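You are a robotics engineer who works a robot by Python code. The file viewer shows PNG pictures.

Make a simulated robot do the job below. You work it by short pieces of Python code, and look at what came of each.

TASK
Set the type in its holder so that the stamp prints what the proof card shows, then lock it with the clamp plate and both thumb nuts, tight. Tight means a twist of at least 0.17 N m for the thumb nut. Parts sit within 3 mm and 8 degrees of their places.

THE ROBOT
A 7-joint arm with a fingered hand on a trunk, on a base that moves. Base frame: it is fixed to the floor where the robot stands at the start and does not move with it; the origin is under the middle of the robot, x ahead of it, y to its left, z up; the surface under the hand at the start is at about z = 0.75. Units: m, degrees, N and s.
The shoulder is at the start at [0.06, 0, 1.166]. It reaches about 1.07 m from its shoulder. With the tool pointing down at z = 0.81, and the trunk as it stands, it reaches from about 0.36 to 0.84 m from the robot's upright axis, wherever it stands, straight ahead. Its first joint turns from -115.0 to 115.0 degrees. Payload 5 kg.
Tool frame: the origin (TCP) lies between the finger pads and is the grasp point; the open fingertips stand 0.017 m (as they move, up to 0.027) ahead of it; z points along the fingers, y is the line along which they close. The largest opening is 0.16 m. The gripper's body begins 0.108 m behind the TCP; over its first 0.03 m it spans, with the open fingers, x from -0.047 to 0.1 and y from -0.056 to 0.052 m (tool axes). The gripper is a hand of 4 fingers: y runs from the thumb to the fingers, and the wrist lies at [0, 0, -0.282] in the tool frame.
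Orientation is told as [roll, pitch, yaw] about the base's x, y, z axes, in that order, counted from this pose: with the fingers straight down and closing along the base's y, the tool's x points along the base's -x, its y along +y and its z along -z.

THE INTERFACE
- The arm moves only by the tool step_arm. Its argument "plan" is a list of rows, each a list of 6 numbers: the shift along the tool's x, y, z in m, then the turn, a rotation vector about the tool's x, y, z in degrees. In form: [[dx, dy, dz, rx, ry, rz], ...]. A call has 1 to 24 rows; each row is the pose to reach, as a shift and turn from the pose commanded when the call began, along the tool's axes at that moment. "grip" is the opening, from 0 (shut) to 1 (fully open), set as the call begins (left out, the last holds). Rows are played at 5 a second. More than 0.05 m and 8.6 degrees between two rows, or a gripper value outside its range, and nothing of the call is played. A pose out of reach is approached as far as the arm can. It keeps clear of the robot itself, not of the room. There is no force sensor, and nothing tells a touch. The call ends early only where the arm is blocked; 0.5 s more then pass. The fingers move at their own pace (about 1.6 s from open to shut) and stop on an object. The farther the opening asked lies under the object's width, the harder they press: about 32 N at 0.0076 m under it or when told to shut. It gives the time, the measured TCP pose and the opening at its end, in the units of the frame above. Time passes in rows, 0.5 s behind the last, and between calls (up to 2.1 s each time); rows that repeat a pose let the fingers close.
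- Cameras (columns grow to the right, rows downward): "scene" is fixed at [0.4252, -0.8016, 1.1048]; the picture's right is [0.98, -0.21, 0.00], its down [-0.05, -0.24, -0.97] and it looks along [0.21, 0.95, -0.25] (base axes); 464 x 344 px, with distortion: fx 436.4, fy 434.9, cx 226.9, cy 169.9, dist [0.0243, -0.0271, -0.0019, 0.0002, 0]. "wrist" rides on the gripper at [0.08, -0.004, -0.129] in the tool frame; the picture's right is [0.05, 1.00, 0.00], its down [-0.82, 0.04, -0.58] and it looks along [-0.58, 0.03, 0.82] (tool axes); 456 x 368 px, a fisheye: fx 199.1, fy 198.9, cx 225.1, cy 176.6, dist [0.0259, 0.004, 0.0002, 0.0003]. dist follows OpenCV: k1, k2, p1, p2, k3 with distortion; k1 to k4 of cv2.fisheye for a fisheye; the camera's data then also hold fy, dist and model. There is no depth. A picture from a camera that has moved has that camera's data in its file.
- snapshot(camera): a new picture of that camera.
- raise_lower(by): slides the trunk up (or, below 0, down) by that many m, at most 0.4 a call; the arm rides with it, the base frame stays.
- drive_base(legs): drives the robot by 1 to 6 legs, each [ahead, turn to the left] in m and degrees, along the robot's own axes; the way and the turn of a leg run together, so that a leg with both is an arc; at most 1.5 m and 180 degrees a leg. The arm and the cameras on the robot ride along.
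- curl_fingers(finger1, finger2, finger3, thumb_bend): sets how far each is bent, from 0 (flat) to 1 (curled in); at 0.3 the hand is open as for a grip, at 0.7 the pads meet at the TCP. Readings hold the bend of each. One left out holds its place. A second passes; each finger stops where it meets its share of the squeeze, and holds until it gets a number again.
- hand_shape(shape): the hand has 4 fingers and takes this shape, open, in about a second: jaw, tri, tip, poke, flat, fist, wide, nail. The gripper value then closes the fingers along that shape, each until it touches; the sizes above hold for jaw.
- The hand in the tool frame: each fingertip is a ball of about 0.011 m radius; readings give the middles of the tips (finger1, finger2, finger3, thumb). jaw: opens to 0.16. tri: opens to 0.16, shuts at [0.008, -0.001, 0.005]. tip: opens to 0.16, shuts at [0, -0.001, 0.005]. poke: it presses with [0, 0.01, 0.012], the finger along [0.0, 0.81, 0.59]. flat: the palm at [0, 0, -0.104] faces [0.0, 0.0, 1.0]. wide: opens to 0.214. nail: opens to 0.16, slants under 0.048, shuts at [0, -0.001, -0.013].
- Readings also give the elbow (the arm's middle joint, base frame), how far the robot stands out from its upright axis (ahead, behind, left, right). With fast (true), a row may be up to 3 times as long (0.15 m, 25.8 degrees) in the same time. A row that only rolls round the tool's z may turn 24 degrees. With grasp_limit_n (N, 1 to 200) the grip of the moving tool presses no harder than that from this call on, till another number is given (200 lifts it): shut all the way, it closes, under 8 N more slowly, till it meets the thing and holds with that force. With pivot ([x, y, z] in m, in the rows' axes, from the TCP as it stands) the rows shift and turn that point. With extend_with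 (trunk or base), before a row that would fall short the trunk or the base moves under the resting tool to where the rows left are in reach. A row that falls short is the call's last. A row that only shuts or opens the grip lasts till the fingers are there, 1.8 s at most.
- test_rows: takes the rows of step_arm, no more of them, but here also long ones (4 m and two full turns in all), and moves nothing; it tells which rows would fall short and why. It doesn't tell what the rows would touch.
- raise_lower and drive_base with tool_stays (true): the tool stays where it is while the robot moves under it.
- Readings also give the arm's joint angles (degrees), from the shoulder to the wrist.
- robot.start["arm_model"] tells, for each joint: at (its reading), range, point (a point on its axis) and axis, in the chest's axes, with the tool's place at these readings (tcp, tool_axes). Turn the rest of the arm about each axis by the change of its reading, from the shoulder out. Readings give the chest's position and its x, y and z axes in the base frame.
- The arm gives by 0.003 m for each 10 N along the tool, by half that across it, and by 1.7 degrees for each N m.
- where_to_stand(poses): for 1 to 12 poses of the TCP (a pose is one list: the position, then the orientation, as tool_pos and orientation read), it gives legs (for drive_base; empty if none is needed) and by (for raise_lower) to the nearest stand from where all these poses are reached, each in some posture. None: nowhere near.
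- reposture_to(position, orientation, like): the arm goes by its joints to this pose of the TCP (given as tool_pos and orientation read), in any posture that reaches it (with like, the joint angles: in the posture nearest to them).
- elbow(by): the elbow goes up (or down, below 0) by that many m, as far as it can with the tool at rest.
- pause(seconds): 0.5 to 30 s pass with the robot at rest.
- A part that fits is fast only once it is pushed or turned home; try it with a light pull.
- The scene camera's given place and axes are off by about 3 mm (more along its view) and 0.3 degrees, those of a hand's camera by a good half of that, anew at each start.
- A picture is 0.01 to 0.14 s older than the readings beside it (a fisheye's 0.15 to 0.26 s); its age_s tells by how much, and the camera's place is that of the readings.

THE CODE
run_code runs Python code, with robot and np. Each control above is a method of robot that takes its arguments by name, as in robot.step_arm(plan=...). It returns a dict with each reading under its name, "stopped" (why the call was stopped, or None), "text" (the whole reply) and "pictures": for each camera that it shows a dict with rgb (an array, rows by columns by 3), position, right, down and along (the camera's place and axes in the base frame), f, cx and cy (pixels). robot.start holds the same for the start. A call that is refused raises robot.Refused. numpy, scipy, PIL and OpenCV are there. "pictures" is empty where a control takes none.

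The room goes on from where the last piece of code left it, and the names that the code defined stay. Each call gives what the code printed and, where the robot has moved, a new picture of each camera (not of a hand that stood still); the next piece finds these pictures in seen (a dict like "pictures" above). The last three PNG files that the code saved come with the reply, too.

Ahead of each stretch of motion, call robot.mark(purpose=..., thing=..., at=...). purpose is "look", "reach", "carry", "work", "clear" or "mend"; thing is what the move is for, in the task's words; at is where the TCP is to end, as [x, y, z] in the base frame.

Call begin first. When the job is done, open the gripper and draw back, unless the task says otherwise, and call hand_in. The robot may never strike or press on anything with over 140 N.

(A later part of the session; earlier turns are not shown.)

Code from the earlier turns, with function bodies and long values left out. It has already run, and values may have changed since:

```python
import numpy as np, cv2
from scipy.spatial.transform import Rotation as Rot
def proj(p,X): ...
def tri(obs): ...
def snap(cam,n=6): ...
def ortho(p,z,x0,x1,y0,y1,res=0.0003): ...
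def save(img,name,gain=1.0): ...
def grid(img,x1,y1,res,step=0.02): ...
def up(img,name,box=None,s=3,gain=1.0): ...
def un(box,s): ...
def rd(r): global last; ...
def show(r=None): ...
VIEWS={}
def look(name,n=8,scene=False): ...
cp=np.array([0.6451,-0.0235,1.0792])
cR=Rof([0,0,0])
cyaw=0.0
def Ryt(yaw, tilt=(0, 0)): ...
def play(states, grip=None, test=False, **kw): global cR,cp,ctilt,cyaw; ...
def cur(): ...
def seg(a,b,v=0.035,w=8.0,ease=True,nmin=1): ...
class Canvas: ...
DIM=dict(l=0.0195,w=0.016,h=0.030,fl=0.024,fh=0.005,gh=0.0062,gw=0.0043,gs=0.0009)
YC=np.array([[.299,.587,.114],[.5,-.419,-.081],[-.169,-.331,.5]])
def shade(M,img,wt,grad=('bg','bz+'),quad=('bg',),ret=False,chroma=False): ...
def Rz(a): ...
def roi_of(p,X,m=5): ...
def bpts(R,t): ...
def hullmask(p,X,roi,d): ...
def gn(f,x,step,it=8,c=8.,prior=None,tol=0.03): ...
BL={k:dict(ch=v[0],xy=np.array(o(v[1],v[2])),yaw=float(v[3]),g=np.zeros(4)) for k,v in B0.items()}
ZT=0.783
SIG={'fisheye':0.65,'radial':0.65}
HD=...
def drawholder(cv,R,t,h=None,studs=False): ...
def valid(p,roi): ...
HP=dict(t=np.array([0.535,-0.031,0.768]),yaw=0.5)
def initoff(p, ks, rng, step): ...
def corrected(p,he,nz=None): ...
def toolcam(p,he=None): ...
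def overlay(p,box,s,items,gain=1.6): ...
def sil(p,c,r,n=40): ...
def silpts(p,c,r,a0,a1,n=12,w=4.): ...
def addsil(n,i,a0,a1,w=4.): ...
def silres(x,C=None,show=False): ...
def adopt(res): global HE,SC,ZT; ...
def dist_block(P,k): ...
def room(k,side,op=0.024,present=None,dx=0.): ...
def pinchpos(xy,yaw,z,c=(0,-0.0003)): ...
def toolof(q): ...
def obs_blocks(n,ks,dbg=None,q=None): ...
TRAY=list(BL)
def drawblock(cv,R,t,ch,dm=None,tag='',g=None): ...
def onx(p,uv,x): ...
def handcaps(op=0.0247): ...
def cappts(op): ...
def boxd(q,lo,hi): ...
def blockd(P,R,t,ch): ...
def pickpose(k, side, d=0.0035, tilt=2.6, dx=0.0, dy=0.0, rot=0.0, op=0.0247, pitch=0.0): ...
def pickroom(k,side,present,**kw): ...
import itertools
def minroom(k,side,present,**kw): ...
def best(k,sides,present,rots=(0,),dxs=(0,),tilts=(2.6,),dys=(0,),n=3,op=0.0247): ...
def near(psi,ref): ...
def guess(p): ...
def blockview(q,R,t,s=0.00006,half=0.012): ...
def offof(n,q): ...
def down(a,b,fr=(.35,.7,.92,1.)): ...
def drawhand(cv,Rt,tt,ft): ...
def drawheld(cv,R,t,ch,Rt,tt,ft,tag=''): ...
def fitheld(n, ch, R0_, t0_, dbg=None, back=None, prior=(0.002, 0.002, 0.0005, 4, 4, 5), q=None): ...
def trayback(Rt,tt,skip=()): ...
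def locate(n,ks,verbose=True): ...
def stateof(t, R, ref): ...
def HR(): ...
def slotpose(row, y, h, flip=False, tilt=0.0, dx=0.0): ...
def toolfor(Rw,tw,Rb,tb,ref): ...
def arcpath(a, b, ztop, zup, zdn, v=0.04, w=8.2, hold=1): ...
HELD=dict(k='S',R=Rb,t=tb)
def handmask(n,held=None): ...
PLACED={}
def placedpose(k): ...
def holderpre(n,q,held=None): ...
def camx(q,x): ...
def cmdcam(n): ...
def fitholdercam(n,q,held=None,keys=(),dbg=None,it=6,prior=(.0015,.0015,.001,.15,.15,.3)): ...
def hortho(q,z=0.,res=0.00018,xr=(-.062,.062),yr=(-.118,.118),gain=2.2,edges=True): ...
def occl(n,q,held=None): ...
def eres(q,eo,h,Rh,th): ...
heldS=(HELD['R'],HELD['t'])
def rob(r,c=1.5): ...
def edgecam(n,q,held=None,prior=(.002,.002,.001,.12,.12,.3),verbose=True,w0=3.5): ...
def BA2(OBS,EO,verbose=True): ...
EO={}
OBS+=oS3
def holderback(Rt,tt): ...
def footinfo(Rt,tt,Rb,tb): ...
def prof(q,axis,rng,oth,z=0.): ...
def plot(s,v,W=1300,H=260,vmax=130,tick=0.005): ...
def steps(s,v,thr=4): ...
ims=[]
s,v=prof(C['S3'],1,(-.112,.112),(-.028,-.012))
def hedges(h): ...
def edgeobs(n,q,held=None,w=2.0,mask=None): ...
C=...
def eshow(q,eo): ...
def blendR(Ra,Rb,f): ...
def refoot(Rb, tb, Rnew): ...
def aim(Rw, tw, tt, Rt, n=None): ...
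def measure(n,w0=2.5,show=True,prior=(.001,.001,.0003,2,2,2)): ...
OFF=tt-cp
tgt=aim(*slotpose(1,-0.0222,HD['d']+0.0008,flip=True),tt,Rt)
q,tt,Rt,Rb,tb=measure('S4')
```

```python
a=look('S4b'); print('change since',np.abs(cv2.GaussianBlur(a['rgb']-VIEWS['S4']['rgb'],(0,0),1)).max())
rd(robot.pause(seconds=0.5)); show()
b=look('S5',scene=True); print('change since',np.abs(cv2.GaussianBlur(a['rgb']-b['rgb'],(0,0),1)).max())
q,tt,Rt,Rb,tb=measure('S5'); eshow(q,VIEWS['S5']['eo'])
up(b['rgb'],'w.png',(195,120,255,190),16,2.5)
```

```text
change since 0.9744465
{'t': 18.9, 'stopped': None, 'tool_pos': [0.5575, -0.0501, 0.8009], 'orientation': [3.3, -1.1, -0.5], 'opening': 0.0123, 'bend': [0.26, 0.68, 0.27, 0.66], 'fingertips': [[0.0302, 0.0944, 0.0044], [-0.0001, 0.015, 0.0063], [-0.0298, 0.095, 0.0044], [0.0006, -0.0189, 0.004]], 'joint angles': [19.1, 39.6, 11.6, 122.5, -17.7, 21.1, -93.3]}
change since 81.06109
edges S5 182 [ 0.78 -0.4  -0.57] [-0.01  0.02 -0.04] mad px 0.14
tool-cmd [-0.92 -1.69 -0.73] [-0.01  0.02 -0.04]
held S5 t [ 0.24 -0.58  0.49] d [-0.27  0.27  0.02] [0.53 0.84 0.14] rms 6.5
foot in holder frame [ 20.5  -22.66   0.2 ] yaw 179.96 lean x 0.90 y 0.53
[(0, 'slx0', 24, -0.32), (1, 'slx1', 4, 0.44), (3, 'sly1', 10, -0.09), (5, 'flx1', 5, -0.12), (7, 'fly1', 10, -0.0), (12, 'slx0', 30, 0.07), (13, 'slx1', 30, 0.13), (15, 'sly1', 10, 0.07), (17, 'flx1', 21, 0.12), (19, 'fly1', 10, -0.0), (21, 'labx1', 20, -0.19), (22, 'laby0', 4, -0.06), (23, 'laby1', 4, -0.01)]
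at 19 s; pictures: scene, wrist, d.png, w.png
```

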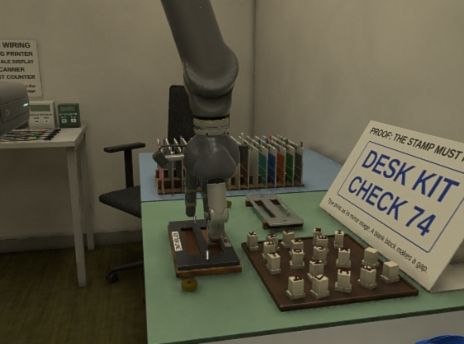

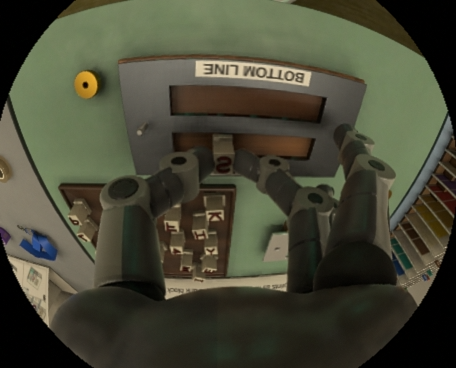

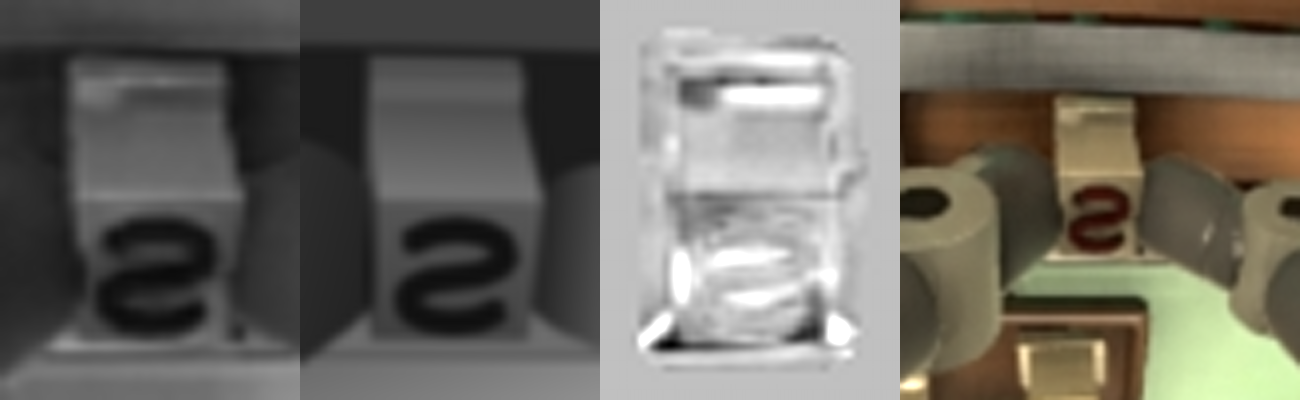

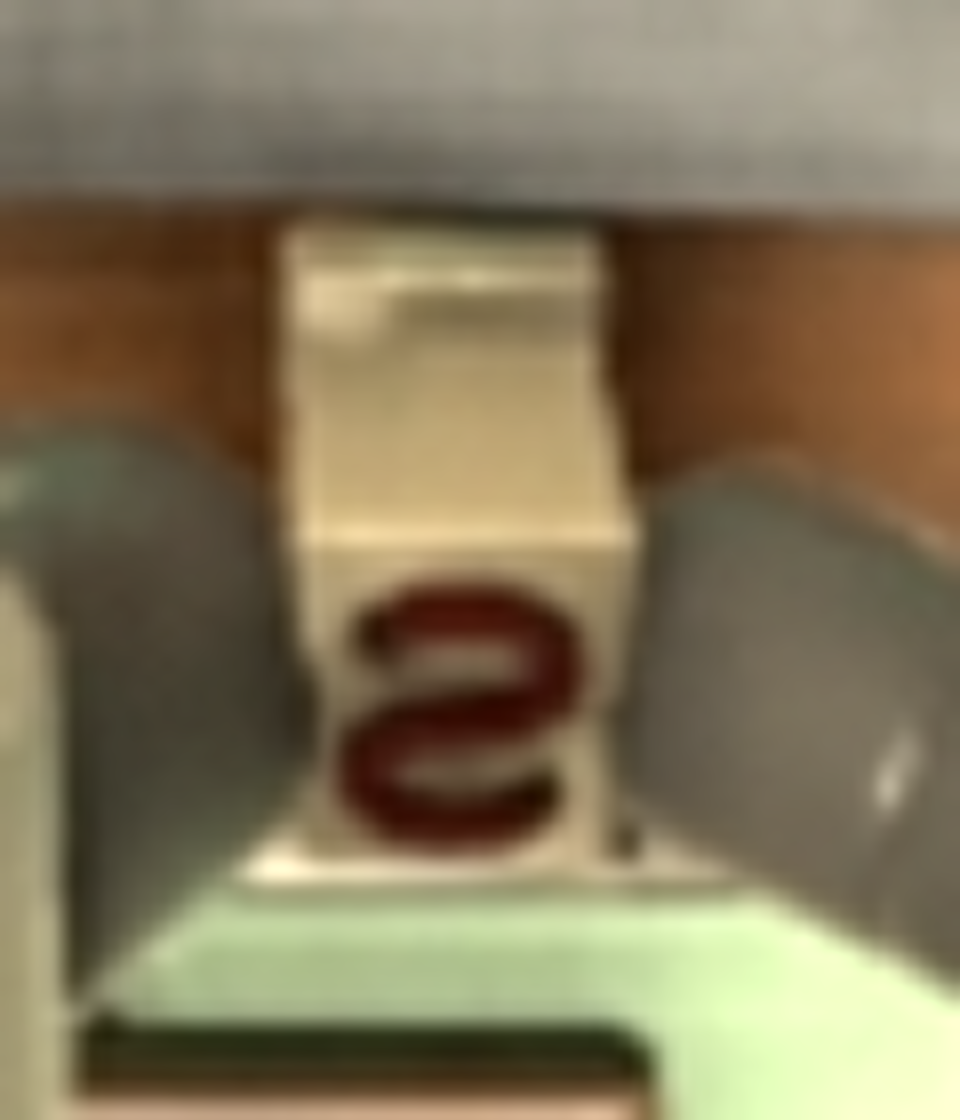

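```python
HELD['R'],HELD['t']=refoot(Rb,tb,blendR(HELD['R'],Rb,0.5))
a=cur(); a[:3]+=HR()@[-0.0005,0.0003,0]
st=[a+np.r_[0,0,-d,0,0,0] for d in(0,0,0.002,0.0045,0.0066,0.0066,0.0066,0.0066)]
play(np.array(st)); show()
look('S6',scene=True)
q,tt,Rt,Rb,tb=measure('S6')
up(VIEWS['S6s']['rgb'],'s.png',(160,190,270,285),10,1.8)
```

```text
{'t': 20.6, 'stopped': None, 'tool_pos': [0.5574, -0.0487, 0.7942], 'orientation': [3.3, -1.1, -0.5], 'opening': 0.0123, 'bend': [0.26, 0.68, 0.27, 0.66], 'fingertips': [[0.0302, 0.0944, 0.0044], [-0.0001, 0.015, 0.0063], [-0.0298, 0.095, 0.0044], [0.0006, -0.0189, 0.004]], 'joint angles': [18.7, 40.5, 11.2, 122.4, -17.7, 20.2, -92.8]}
edges S6 185 [ 0.85  0.32 -0.57] [-0.01  0.03 -0.02] mad px 0.14
tool-cmd [-0.86 -0.94 -0.73] [-0.01  0.03 -0.02]
held S6 t [ 0.23 -0.54  0.48] d [-0.22  0.17  0.  ] [0.49 0.47 0.13] rms 7.5
foot in holder frame [ 20.03 -21.67  -6.39] yaw 179.92 lean x 0.96 y 0.74
at 21 s; pictures: scene, wrist, d.png, s.png
```

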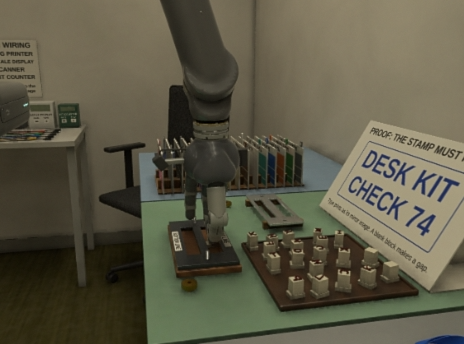

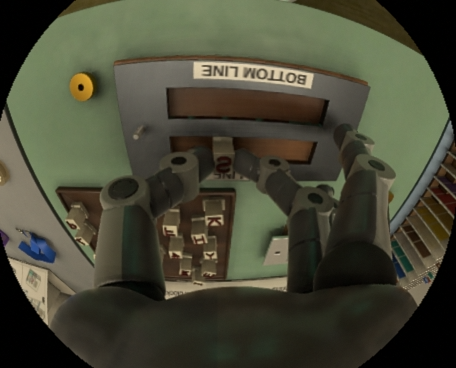

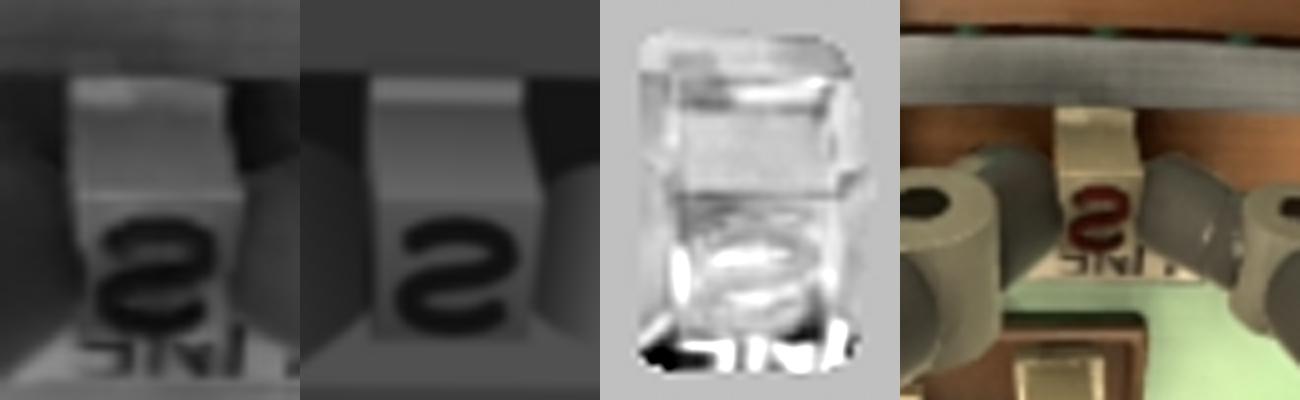

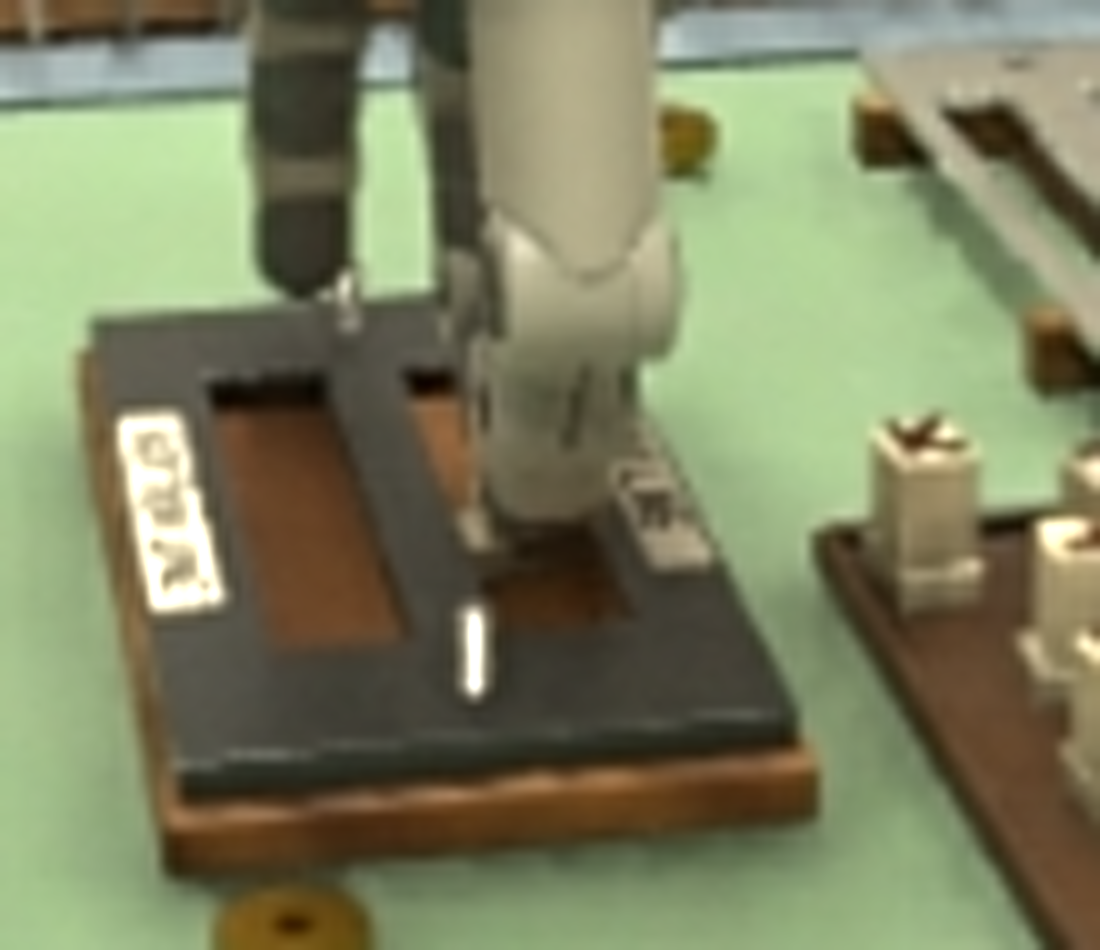

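```python
robot.mark(purpose='clear',thing='type block S',at=[float(v) for v in cp])
r=robot.curl_fingers(finger1=0,finger3=0); rd(r); show()
look('S7')
q,tt,Rt,Rb,tb=measure('S7')
```

```text
{'t': 21.6, 'stopped': None, 'tool_pos': [0.5573, -0.0487, 0.7942], 'orientation': [3.3, -1.1, -0.5], 'opening': 0.1186, 'bend': [0.14, 0.68, 0.15, 0.66], 'fingertips': [[0.0295, 0.1113, -0.0042], [-0.0001, 0.015, 0.0063], [-0.0299, 0.1099, -0.0038], [0.0006, -0.0189, 0.004]], 'joint angles': [18.7, 40.5, 11.2, 122.4, -17.7, 20.2, -92.8]}
edges S7 185 [ 0.73  0.35 -0.52] [-0.    0.02 -0.02] mad px 0.13
tool-cmd [-0.98 -0.9  -0.67] [-0.    0.02 -0.02]
held S7 t [ 0.21 -0.56  0.48] d [-0.25  0.15  0.01] [0.42 0.44 0.11] rms 7.9
foot in holder frame [ 19.96 -21.61  -6.33] yaw 179.93 lean x 0.91 y 0.66
at 22 s; pictures: scene, wrist, d.png
```

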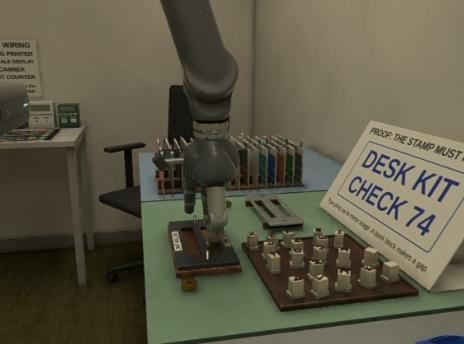

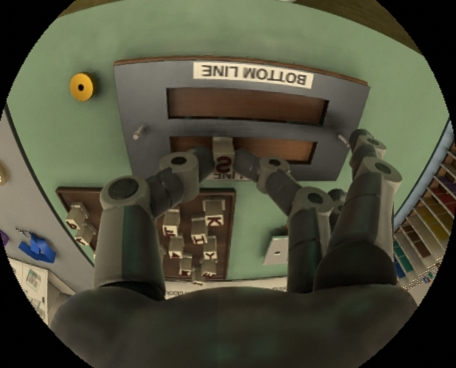

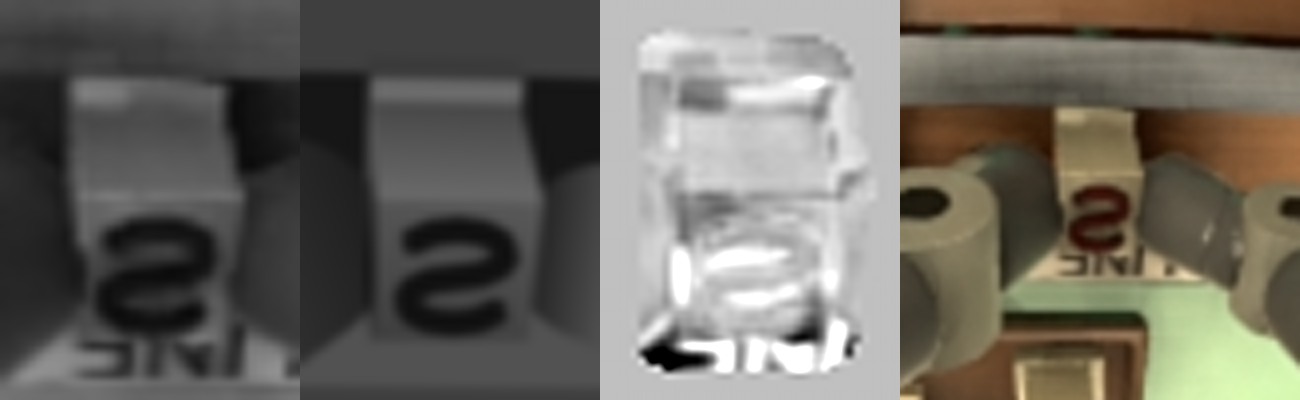

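```python
r=robot.curl_fingers(finger1=0,finger2=0.64,finger3=0,thumb_bend=0.64); rd(r); show(); print(r['text'])
look('S8')
up(VIEWS['S8']['rgb'],'w.png',(165,110,285,200),10,2.2)
```

```text
{'t': 22.9, 'stopped': None, 'tool_pos': [0.5573, -0.0487, 0.7942], 'orientation': [3.3, -1.1, -0.5], 'opening': 0.1371, 'bend': [0.01, 0.64, 0.01, 0.64], 'fingertips': [[0.0292, 0.1237, -0.0145], [0.0002, 0.0219, 0.0067], [-0.0298, 0.1262, -0.0158], [0.0004, -0.0239, 0.0035]], 'joint angles': [18.7, 40.5, 11.2, 122.4, -17.7, 20.2, -92.8]}
t: 22.9
tool_pos: [0.5573, -0.0487, 0.7942]
orientation: [3.3, -1.1, -0.5]
opening: 0.1371
shape: fingers
bend: [0.01, 0.64, 0.01, 0.64]
fingertips: [[0.0292, 0.1237, -0.0145], [0.0002, 0.0219, 0.0067], [-0.0298, 0.1262, -0.0158], [0.0004, -0.0239, 0.0035]]
joint angles: [18.7, 40.5, 11.2, 122.4, -17.7, 20.2, -92.8]
elbow: [0.3854, -0.0802, 1.435]
trunk travel left (down, up): [-0.775, 0.215]
robot x, y, heading: [0.0619, -0.0011, 0.1]
stands out: [0.545, 0.302, 0.345, 0.345]
chest position: [0.06, -0.0007, 1.1666]
chest axes: [[1.0, 0.0, -0.0001], [0.0, 1.0, 0.0], [0.0001, 0.0, 1.0]]
at 23 s; pictures: scene, wrist, w.png
```

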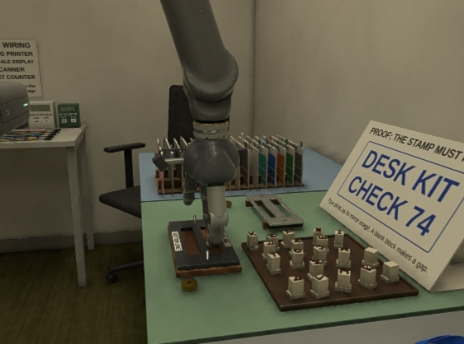

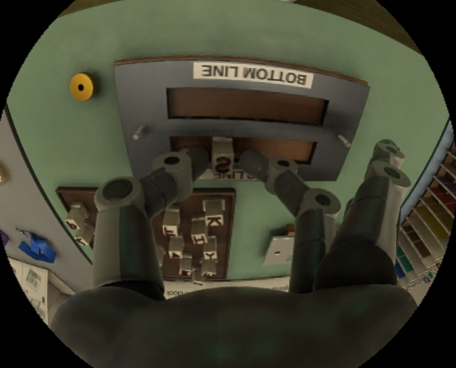

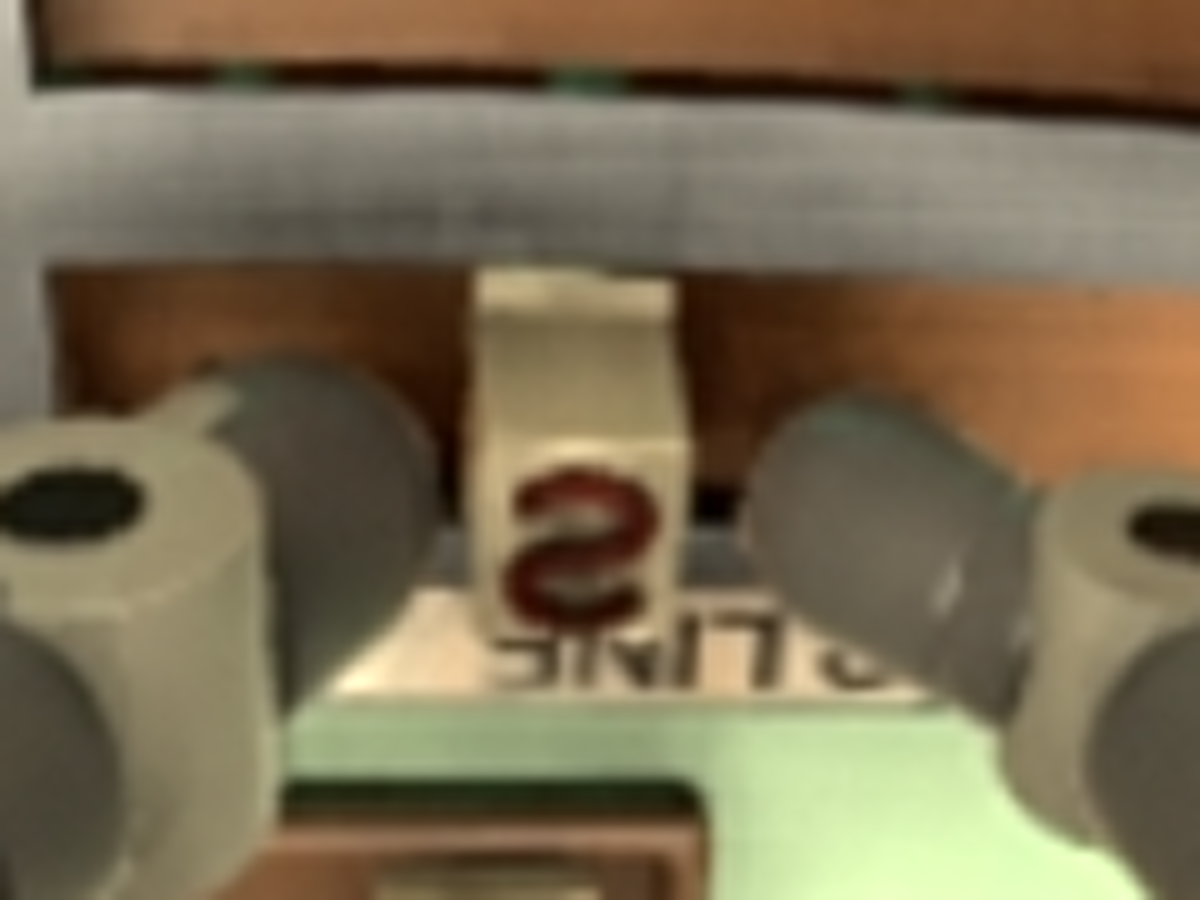

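```python
def fitplaced(n,k,q=None,dbg=None,usemask=True):
    q=q or VIEWS[n]['q']; b=PLACED[k]; R,t=placedpose(k); X=bpts(R,t); roi=roi_of(q,X,6); img=q['rgb'][roi[1]:roi[3],roi[0]:roi[2]]
    wt=hullmask(q,X,roi,2)*valid(q,roi)
    if q['model']=='fisheye' and usemask: wt=wt*(1-handmask(n,(HELD['R'],HELD['t']) if HELD else None)[roi[1]:roi[3],roi[0]:roi[2]])
    if wt.sum()<150: return None
    base=Canvas(q,roi); drawholder(base,HR(),HP['t'])
    L=[j for j in PLACED if j==k or (hullmask(q,bpts(*placedpose(j)),roi,1)*wt).any()]; L.sort(key=lambda j:-np.linalg.norm(placedpose(j)[1]-q['position']))
    def M(x):
        cv=Canvas(q,roi); cv.L={l:v.copy() for l,v in base.L.items() if l=='bg' or v.max()>0}
        for j in L:
            if j==k: drawblock(cv,HR()@Rz(x[2]),HP['t']+HR()@[x[0],x[1],DIM['h']-HD['d']],BL[k]['ch'])
            else: drawblock(cv,*placedpose(j),BL[j]['ch'],tag=j)
        return cv.maps(SIG[q['model']])
    x,r,sd=gn(lambda x:shade(M(x),img,wt),[b['x'],b['y'],b['yaw']],[1.5e-4,1.5e-4,.5],prior=25/np.array([.002,.003,3]))
    if dbg is not None:
        m,rs=shade(M(x),img,wt,ret=True); dbg.append(np.hstack([cv2.resize(a.astype(np.float32),(150,150),interpolation=cv2.INTER_CUBIC) for a in(img@YC[0]*1.3,m*1.3,128+rs*4)]))
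    print('placed',k,n,np.round(x[:2]*1e3,2),round(x[2],1),'rms %.1f n %d'%(np.sqrt((r**2).sum()/wt.sum()),wt.sum())); return x
PLACED['S']=dict(x=0.020,y=-0.0217,yaw=180.); HELD=None
q,eo=edgecam('S8',cmdcam('S8'),None,prior=(.0015,.0015,.0005,.1,.1,.25)); VIEWS['S8']['q']=q
dbg=[]; x=fitplaced('S8','S',dbg=dbg,usemask=False); PLACED['S'].update(x=x[0],y=x[1],yaw=x[2])
Sn=snap('scene',6); Sq=corrected(Sn,SC); df=np.abs(Sn['rgb']-VIEWS['SC']['rgb']).max(2)
save(np.hstack([cv2.resize(a[220:310,235:425].astype(np.float32),None,fx=3.6,fy=3.6,interpolation=cv2.INTER_CUBIC) for a in(Sn['rgb']*1.6,df[...,None].repeat(3,2)*4)]),'s.png')
def handcaps(op=0.0247,idle=0.15):
    f=np.array([0,op/2+.0102,.0063-(0.0247-op)*.03]); th=np.array([0,-op/2-.0118,.0039])
    af=np.radians(46+(0.0247-op)*450); at=np.radians(28+(0.0247-op)*450)
    df=np.array([0,np.sin(af),-np.cos(af)]); dt=np.array([0,-np.sin(at),-np.cos(at)])
    bf=np.array([0,np.cos(af),np.sin(af)]); bt=np.array([0,-np.cos(at),np.sin(at)])
    caps=[(f,f+df*.0264,.010),(th,th+dt*.0244,.012)]
    for s in(-1,0,1):
        caps+=[(f+bf*.010-df*.007+[s*.005,0,0],f+bf*.010+df*.004+[s*.005,0,0],.0012),(th+bt*.012-dt*.008+[s*.006,0,0],th+bt*.012+dt*.004+[s*.006,0,0],.0012)]
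    yi=np.interp(IDLE,[0,.145,.265],[.126,.1105,.0947]); zi=np.interp(IDLE,[0,.145,.265],[-.0158,-.004,.0044])
    for s in(-1,1): caps.append((np.array([s*.03,.126,-.0158]),np.array([s*.03,yi,zi]),.0115))
    return caps
IDLE=0.265
for tl in(2.6,5,8):
    print(tl,'E2',pickroom('E2',1,TRAY,tilt=tl),pickroom('E2',1,TRAY,tilt=tl,rot=-8),pickroom('E2',-1,TRAY,tilt=tl))
```

```text
edges S8 184 [ 0.76  0.34 -0.48] [ 0.    0.02 -0.02] mad px 0.14
placed S S8 [ 21.1  -21.73] 178.9 rms 8.4 n 1155
2.6 E2 {'card': 1.9} {'_1': -1.5, 'card': 2.8} {'F': -12.1}
5 E2 {'4': 2.6, 'card': 5.2} {'_1': -0.7, 'card': 6.0} {'F': -8.8}
8 E2 {'4': 1.0, 'card': 9.4} {'_1': 1.1, 'card': 10.1} {'F': -5.1}
at 23 s; pictures: s.png
```

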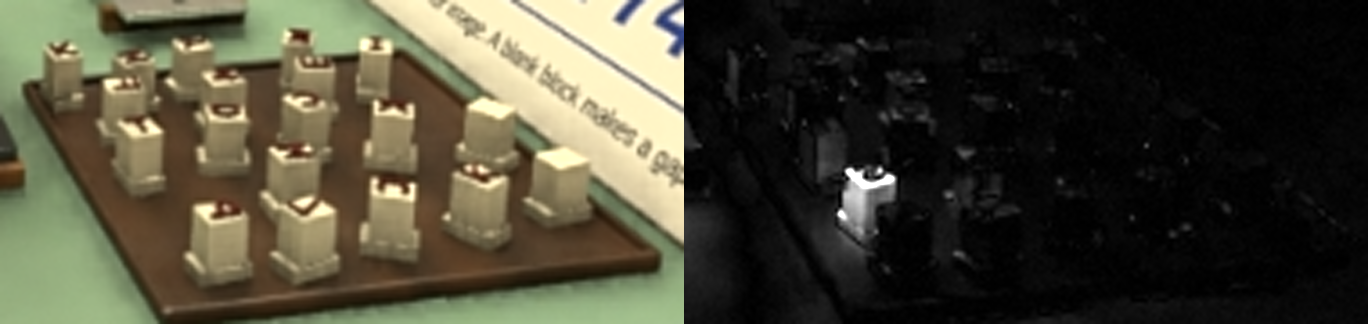

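```python
for k,(u,v) in {'cardBL':(un((130,100),4)(758,428),un((100,20),5)(900,842)),'cardBR':(un((130,100),4)(1197,768),un((100,20),5)(205,812)),'cardTL':(un((130,100),4)(963,83),un((100,20),5)(921,1252))}.items():
    X,er=tri([(C['W1s'],u),(C['W0'],v)]); print(k,np.round(X,4),er)
for n in('W2','D0e'): save(grid(ortho(C[n],0.753,0.82,0.90,-0.2,-0.0,0.0002)*1.3,0.90,0,0.0002,0.01),'o_%s.png'%n)
```

```text
cardBL [0.8628 0.1576 0.7514] [array([ 0.51, -0.33]), array([ 0.1 , -0.48])]
cardBR [ 0.8602 -0.2626  0.7529] [array([ 0.82, -0.59]), array([ 0.11, -0.5 ])]
cardTL [0.9802 0.1557 0.9617] [array([-0.05,  0.07]), array([-0.01,  0.07])]
at 23 s; pictures: o_W2.png, o_D0e.png
```

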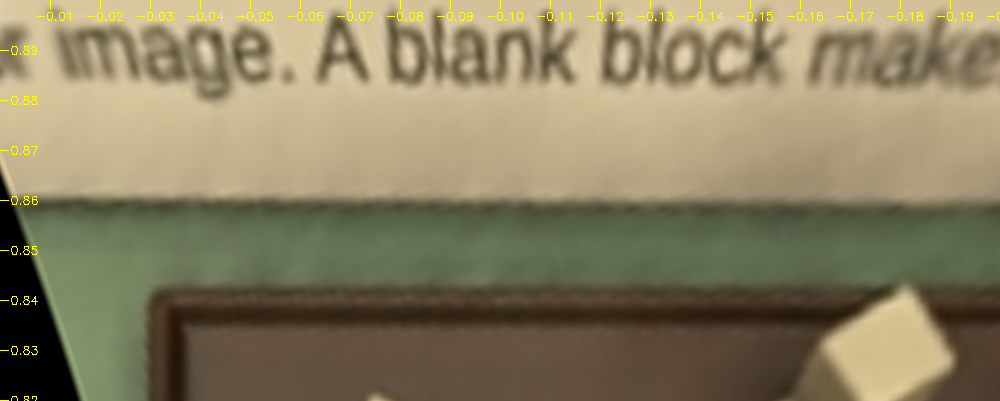

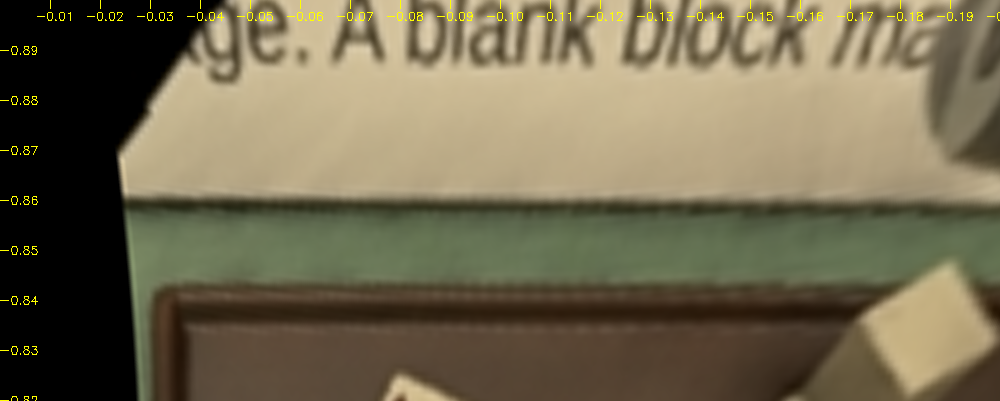

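```python
def worldroom(t,R,skip=(),op=0.0247,held=None):
    P,r=cappts(op); P=P@R.T+t; out={}
    for q in TRAY:
        if q in skip or np.linalg.norm(BL[q]['xy']-t[:2])>0.17: continue
        out[q]=(blockd(P,Rz(BL[q]['yaw']),np.r_[BL[q]['xy'],ZT],BL[q]['ch'])-r).min()
    for q in PLACED:
        if q in skip or np.linalg.norm(placedpose(q)[1][:2]-t[:2])>0.17: continue
        out['h'+q]=(blockd(P,*placedpose(q),BL[q]['ch'])-r).min()
    out['card']=((P-[.859,0,.753])@np.array([-.871,0,.492])-r).min()
    Q=(P-HP['t'])@HR()
    out['stud']=min((boxd(Q,(-.003,s*.089-.003,0),(.003,s*.089+.003,.018))-r).min() for s in(1,-1))
    if held is not None:
        X=bpts(*held)[1::2]; X=np.vstack([X,X.mean(0),(X+np.roll(X,1,0))/2,(X+np.roll(X,2,0))/2])@R.T+t
        for q in TRAY:
            if q not in skip: out['foot-'+q]=blockd(X,Rz(BL[q]['yaw']),np.r_[BL[q]['xy'],ZT],BL[q]['ch']).min()
        for q in PLACED:
            if q not in skip: out['foot-h'+q]=blockd(X,*placedpose(q),BL[q]['ch']).min()
    return out
def fmt(o,lim=0.004): return {k:round(float(v)*1e3,1) for k,v in o.items() if v<lim}
def pickroom(k,side,present=None,**kw):
    t,R,psi,tv=pickpose(k,side,**kw); return fmt(worldroom(t,R,(k,),kw.get('op',0.0247)),0.006)
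def search(k,side,rots=(-8,-4,0,4,8),tilts=(2.6,5,7),dxs=(0,),dys=(0,),base=0,n=4,**kw):
    L=[]
    for r,tl,dx,dy in itertools.product(rots,tilts,dxs,dys):
        o=pickroom(k,side,rot=base+r,tilt=tl,dx=dx,dy=dy,**kw); m=min([v-(2 if q=='card' else 0) for q,v in o.items()] or [6])
        L.append((round(min(m,3.)-abs(r)*.08-abs(tl-4)*.06-abs(dx)*300-abs(dy)*300,2),dict(rot=base+r,tilt=tl,dx=dx,dy=dy),o))
    L.sort(key=lambda a:-a[0])
    for l in L[:n]: print('  ',k,side,l)
    return L[0][1]
def pathroom(st,skip0=(),skip1=(),op=0.0247,held=None):
    S=np.vstack([cur(),st]); out={}
    for i in range(len(S)-1):
        for f in(.5,1):
            s=S[i]+(S[i+1]-S[i])*f; o=worldroom(s[:3]+OFF,Ryt(s[3],s[4:6]),(tuple(skip0) if i<3 else ())+(tuple(skip1) if i>len(S)/2 else ()),op,held)
            for k,v in o.items():
                if v<out.get(k,(1,))[0]: out[k]=(v,i)
    return {k:(round(float(v)*1e3,1),i) for k,(v,i) in out.items() if v<0.005}
kw=search('E2',1,tilts=(4,6,8),dys=(0,.001))
```

```text
E2 1 (1.84, {'rot': -4, 'tilt': 8, 'dx': 0, 'dy': 0}, {'4': 2.6, 'card': 4.4})
   E2 1 (0.96, {'rot': 0, 'tilt': 8, 'dx': 0, 'dy': 0.001}, {'4': 1.6, 'card': 3.5})
   E2 1 (0.76, {'rot': 0, 'tilt': 8, 'dx': 0, 'dy': 0}, {'4': 1.0, 'card': 4.3})
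   E2 1 (0.74, {'rot': -4, 'tilt': 8, 'dx': 0, 'dy': 0.001}, {'4': 3.2, 'card': 3.6})
at 23 s; pictures: none, as the robot has not moved
```

```python
OFF=np.array([-0.0008,-0.001,-0.0002])
def reach(k,side,ref=-110,skip0=(),zup=0.818,ztop=0.828,dry=False,**kw):
    global PICK
    t,R,psi,tv=pickpose(k,side,**kw); psi=near(psi,ref); tgt=np.r_[t-OFF,psi,tv]; PICK=dict(k=k,side=side,kw=kw)
    st=arcpath(cur(),tgt,ztop,zup,t[2]+0.028,hold=0)
    print(k,'psi %.0f'%psi,len(st),'rows; room',pathroom(st,skip0,(k,)))
    if dry: print(play(st[np.unique(np.linspace(0,len(st)-1,min(24,len(st))).astype(int))],test=True)['text'][:200]); return st
    robot.mark(purpose='reach',thing='type block '+(BL[k]['ch'] if BL[k]['ch']!='_' else 'blank'),at=[float(v) for v in t])
    play(st); show(); return st
st=reach('E2',1,skip0=('S',),dry=True,**kw)
```

```text
E2 psi -107 20 rows; room {'4': (2.6, 19), 'card': (4.4, 19)}
every row is in reach
fingertips at the last pose, as now bent (base frame): [[0.877, -0.104, 0.816], [0.774, -0.105, 0.782], [0.861, -0.162, 0.818], [0.73, -0.092, 0.778]]
at 23 s; pictures: scene, wrist
```

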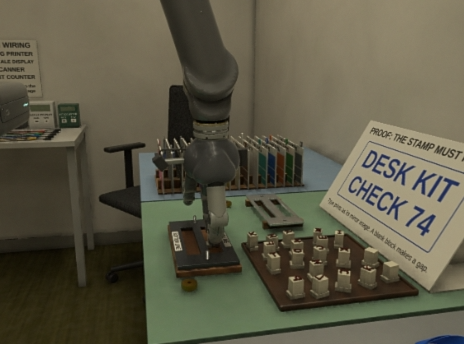

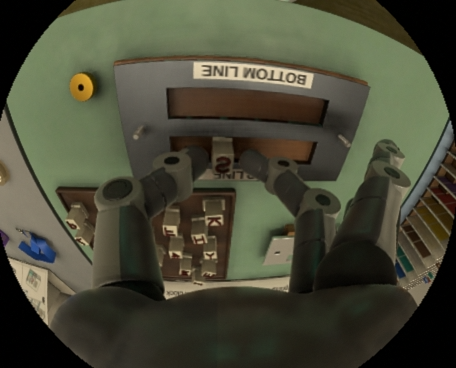

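```python
def arcpath(a,b,ztop,zup,zdn,v=0.04,w=8.2,hold=1):
    a=np.array(a,float);b=np.array(b,float); rows=[]
    def zz(s,z): s=s.copy(); s[2]=z; return s
    d=zup-a[2]
    if d>0.002:
        n=max(1,int(np.ceil(d/0.0125))); fr=(np.arange(1,n+1)/n)**1.2
        rows+=[zz(a,a[2]+d*f) for f in fr]
    z0=max(zup,a[2]); z1=max(zdn,b[2])
    mid=seg(zz(a,0),zz(b,0),v=v,w=w,nmin=2); n=len(mid); u=np.arange(1,n+1)/n
    lin=z0+(z1-z0)*u; k=np.minimum(1,np.minimum(u,1-u)*n/2.); k=np.sin(k*np.pi/2)
    mid[:,2]=lin+np.maximum(0,ztop-lin)*k; rows+=list(mid)
    d=z1-b[2]
    if d>0.0005:
        fr=(.2,.52,.84,1.) if d>0.02 else (.35,.8,1.)
        rows+=[zz(b,z1-d*f) for f in fr]
    return np.array(rows+[b]*hold)
st=reach('E2',1,skip0=('S',),**kw)
r=robot.curl_fingers(finger1=0,finger2=0.72,finger3=0,thumb_bend=0.72); rd(r); show()
look('E1p',scene=True)
up(VIEWS['E1p']['rgb'],'w.png',(165,110,285,200),8,1.8)
```

```text
E2 psi -107 21 rows; room {'4': (2.6, 20), 'card': (4.4, 20)}
{'t': 27.6, 'stopped': None, 'tool_pos': [0.752, -0.0977, 0.7832], 'orientation': [8.1, 0.1, -106.5], 'opening': 0.1366, 'bend': [0.02, 0.64, 0.0, 0.64], 'fingertips': [[0.0304, 0.1226, -0.0129], [0.0002, 0.0219, 0.0067], [-0.0304, 0.1249, -0.0149], [0.0004, -0.0239, 0.0035]], 'joint angles': [-2.6, 55.7, -15.2, 89.7, 14.0, 34.1, -16.6]}
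{'t': 28.5, 'stopped': None, 'tool_pos': [0.7521, -0.0978, 0.7834], 'orientation': [8.1, 0.2, -106.5], 'opening': 0.1297, 'bend': [0.02, 0.65, 0.0, 0.69], 'fingertips': [[0.0304, 0.1226, -0.0129], [0.0004, 0.0205, 0.0073], [-0.0304, 0.1249, -0.0149], [0.0005, -0.0168, 0.005]], 'joint angles': [-2.6, 55.6, -15.2, 89.7, 14.0, 34.1, -16.7]}
at 29 s; pictures: scene, wrist, w.png
```

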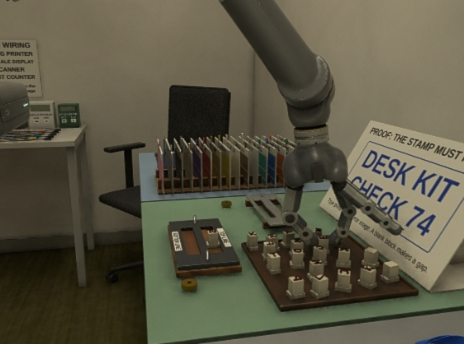

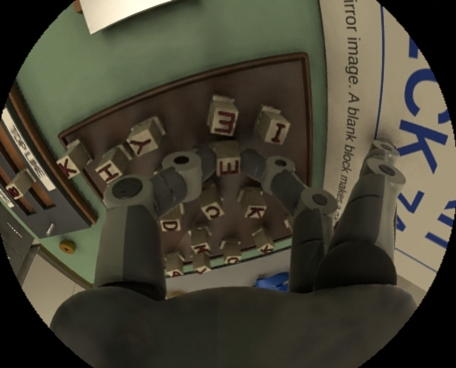

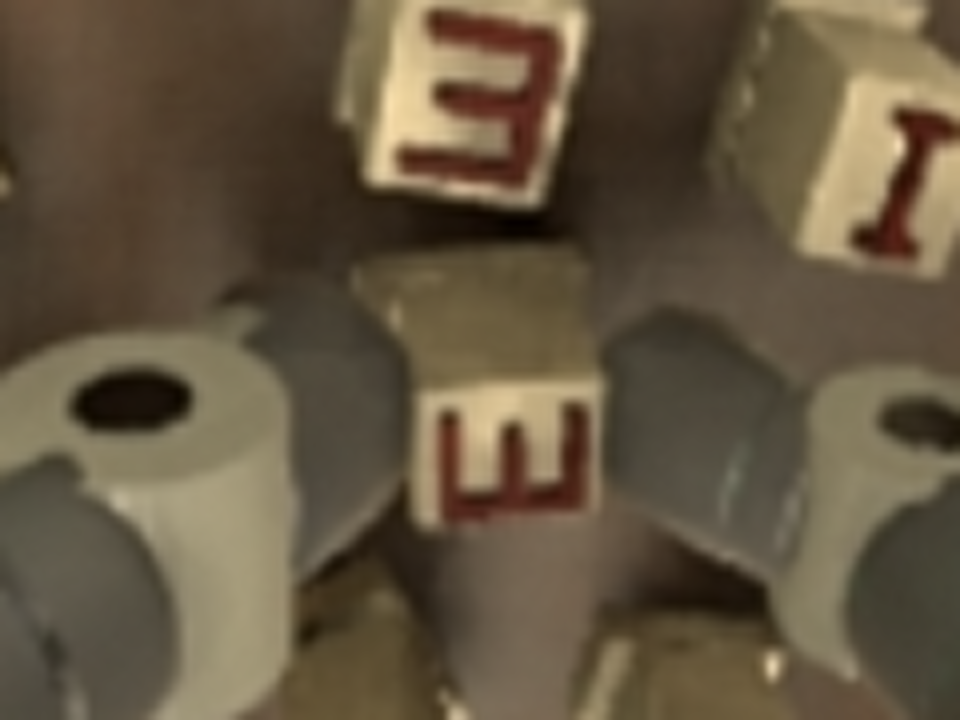

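```python
def visible(n,ks,held=None):
    q=cmdcam(n); m=handmask(n,held); H,W=m.shape; out=[]
    for k in ks:
        X=bpts(Rz(BL[k]['yaw']),np.r_[BL[k]['xy'],ZT]); uv=proj(q,X)
        if uv[:,0].min()<6 or uv[:,1].min()<6 or uv[:,0].max()>W-6 or uv[:,1].max()>H-6 or np.hypot(*(uv-[q['cx'],q['cy']]).T).max()>222: continue
        h=hullmask(q,X,(0,0,W,H),1)
        if (h*m).sum()<0.03*h.sum(): out.append((np.linalg.norm(X.mean(0)-q['position']),k))
    return [k for d,k in sorted(out)][:7]
def afterpinch(n):
    global HELD
    k=PICK['k']; t0,R0_=VIEWS[n]['cmd']; t0=t0+OFF; h0=(R0_.T@Rz(BL[k]['yaw']),R0_.T@(np.r_[BL[k]['xy'],ZT]-t0))
    ks=visible(n,[j for j in TRAY if j!=k],h0); print(ks)
    q,tt,Rt=locate(n,ks) if len(ks)>=2 else (None,t0,R0_)
    Rb=Rt.T@Rz(BL[k]['yaw']); tb=Rt.T@(np.r_[BL[k]['xy'],ZT]-tt); ft=np.array(VIEWS[n]['read']['fingertips']); print('stood at',np.round(tb*1e3,2))
    tb2=tb.copy(); tb2[1]+=((ft[1,1]-.010+ft[3,1]+.012)/2-(tb-Rb[:,2]*.005)[1])*.7
    dbg=[]; R,t=fitheld(n,BL[k]['ch'],Rb,tb2,dbg,trayback(Rt,tt,[k]),prior=(.002,.003,.0003,4,3,5))
    W=Rt@R; print('world lean',np.round(np.degrees(W[:2,2]),2),'yaw change %.2f'%near(np.degrees(np.arctan2(W[1,0],W[0,0]))-BL[k]['yaw'],0),'foot shift',np.round((Rt@t+tt-W[:,2]*.028-np.r_[BL[k]['xy'],ZT-.028])*1e3,2))
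    HELD=dict(k=k,R=R,t=t); 
    if k in TRAY: TRAY.remove(k)
    save(np.hstack([dbg[0][...,None].repeat(3,2)*1.5,cv2.resize(VIEWS[n]['rgb'][110:210,174:274].astype(np.float32),(400,400),interpolation=cv2.INTER_CUBIC)*2]),'d.png')
afterpinch('E1p')
# S in the scene camera: x and z with y fixed
Sq=corrected(VIEWS['E1ps'],SC); R,t=placedpose('S'); X=bpts(R,t); roi=roi_of(Sq,X,7); img=Sq['rgb'][roi[1]:roi[3],roi[0]:roi[2]]; wt=hullmask(Sq,X,roi,2).astype(float)
def M(x):
    cv=Canvas(Sq,roi); drawholder(cv,HR(),HP['t']); drawblock(cv,HR()@Rz(180),HP['t']+HR()@[x[0],-0.0217,x[1]],'S'); return cv.maps(.55)
x,r,sd=gn(lambda x:shade(M(x),img,wt),[.020,.0215],[2e-4,2e-4]); print(x,sd)
m,rs=shade(M(x),img,wt,ret=True); save(np.hstack([cv2.resize(a.astype(np.float32),None,fx=14,fy=14,interpolation=cv2.INTER_CUBIC) for a in(img@YC[0]*1.5,m*1.5,128+rs*4)]),'s.png')
```

```text
['E1', 'Y', 'I', 'K1', 'M', 'C2']
E1p tool-cmd [-1.44  0.37 -0.89] [-0.04 -0.02 -0.07] px [0.04 0.13 0.08 0.08 0.1  0.14]
stood at [-1.13  2.05 -0.81]
held E1p t [-1.25  3.49 -0.8 ] d [-0.12  0.39  0.01] [ 1.75 -0.25  1.4 ] rms 5.5
world lean [ 1.68 -0.48] yaw change -1.42 foot shift [ 0.51 -0.29  0.2 ]
[0.01990474 0.02250308] [0.00004207 0.0000415 ]
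at 29 s; pictures: d.png, s.png
```

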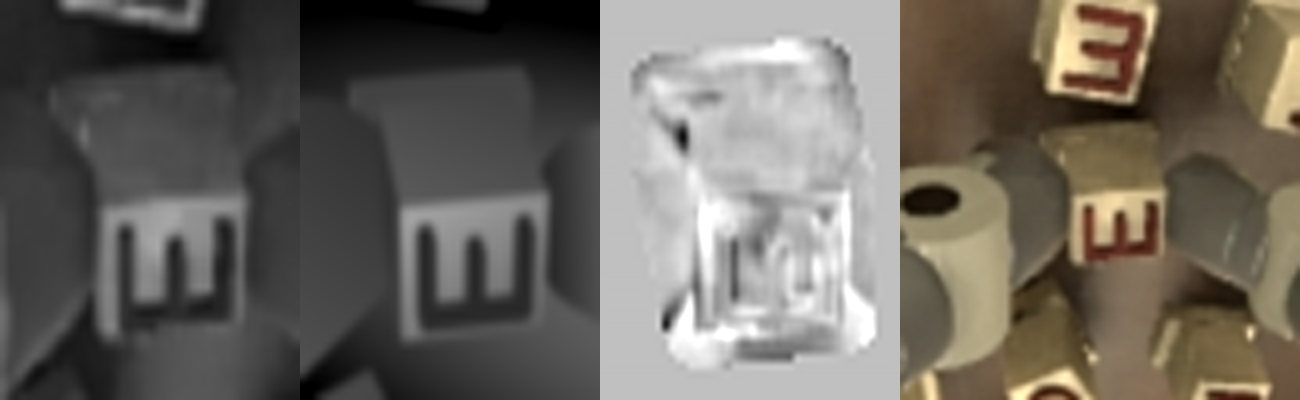

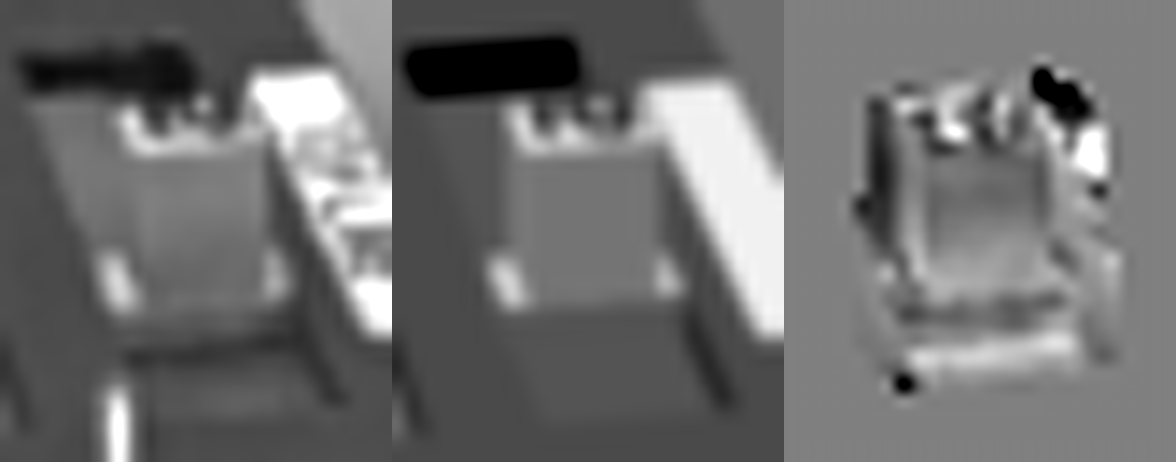

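```python
HD.update(d=0.0056); PLACED['S'].update(x=0.0201,yaw=179.5)
_edgeobs=edgeobs
def edgeobs(n,q,held=None,w=2.0,mask=None):
    E=hedges(HD); return [e for e in _edgeobs(n,q,held,w,mask) if E[e[0]][2][0]!='fl']
OFFH=np.array([-0.0009,-0.0011,-0.0006])
def label(k): return 'type block '+(BL[k]['ch'] if BL[k]['ch']!='_' else 'blank')
def carry(row,y,flip=False,ref=-90,h=0.003,tilt=0.,dx=0.,dry=False,ztop=None,lift=0.036):
    global OFF
    k=HELD['k']; Rw,tw=slotpose(row,y,HD['d']+h,flip=flip,tilt=tilt,dx=dx); tgt=toolfor(Rw,tw,HELD['R'],HELD['t'],ref); tgt[:3]-=OFFH
    zd=tgt[2]+0.028-h; st=arcpath(cur(),tgt,ztop or zd+0.006,cp[2]+lift,zd,hold=3); OFF=OFFH.copy()
    print(k,'psi %.0f'%tgt[3],np.round(tgt[4:],1),len(st),'rows; room',pathroom(st,op=0.0155,held=(HELD['R'],HELD['t'])))
    if dry: print(play(st[np.unique(np.linspace(0,len(st)-1,min(24,len(st))).astype(int))],test=True)['text'][:200]); return
    robot.mark(purpose='carry',thing=label(k),at=[float(tgt[0]),float(tgt[1]),float(tgt[2]-h-HD['d'])])
    play(st); show()
IDLE=0.05
carry(1,-0.042)
look('E2h',scene=True)
q,tt,Rt,Rb,tb=measure('E2h',prior=(.002,.002,.0003,4,4,4))
up(VIEWS['E2hs']['rgb'],'s.png',(160,190,270,285),10,1.8)
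```

```text
E2 psi -94 [-0.6 -9.8] 18 rows; room {'foot-hS': (4.5, 12), 'hS': (4.1, 14)}
{'t': 32.2, 'stopped': None, 'tool_pos': [0.5526, -0.0682, 0.8023], 'orientation': [9.4, -0.1, -93.6], 'opening': 0.1298, 'bend': [0.02, 0.65, 0.0, 0.69], 'fingertips': [[0.0304, 0.1226, -0.0129], [0.0004, 0.0205, 0.0073], [-0.0304, 0.1249, -0.0149], [0.0005, -0.0168, 0.005]], 'joint angles': [8.6, 36.6, -0.9, 130.0, 18.8, 4.9, -26.8]}
edges E2h 85 [ 0.23  1.05 -0.54] [ 0.03  0.   -0.06] mad px 0.22
tool-cmd [-0.76 -0.   -1.18] [ 0.03  0.   -0.06]
held E2h t [-1.57  3.6  -0.71] d [-0.32  0.11  0.09] [-1.99 -8.96 -0.4 ] rms 8.1
foot in holder frame [ 20.87 -45.6    2.7 ] yaw -1.06 lean x -1.47 y 8.93
at 32 s; pictures: scene, wrist, d.png, s.png
```

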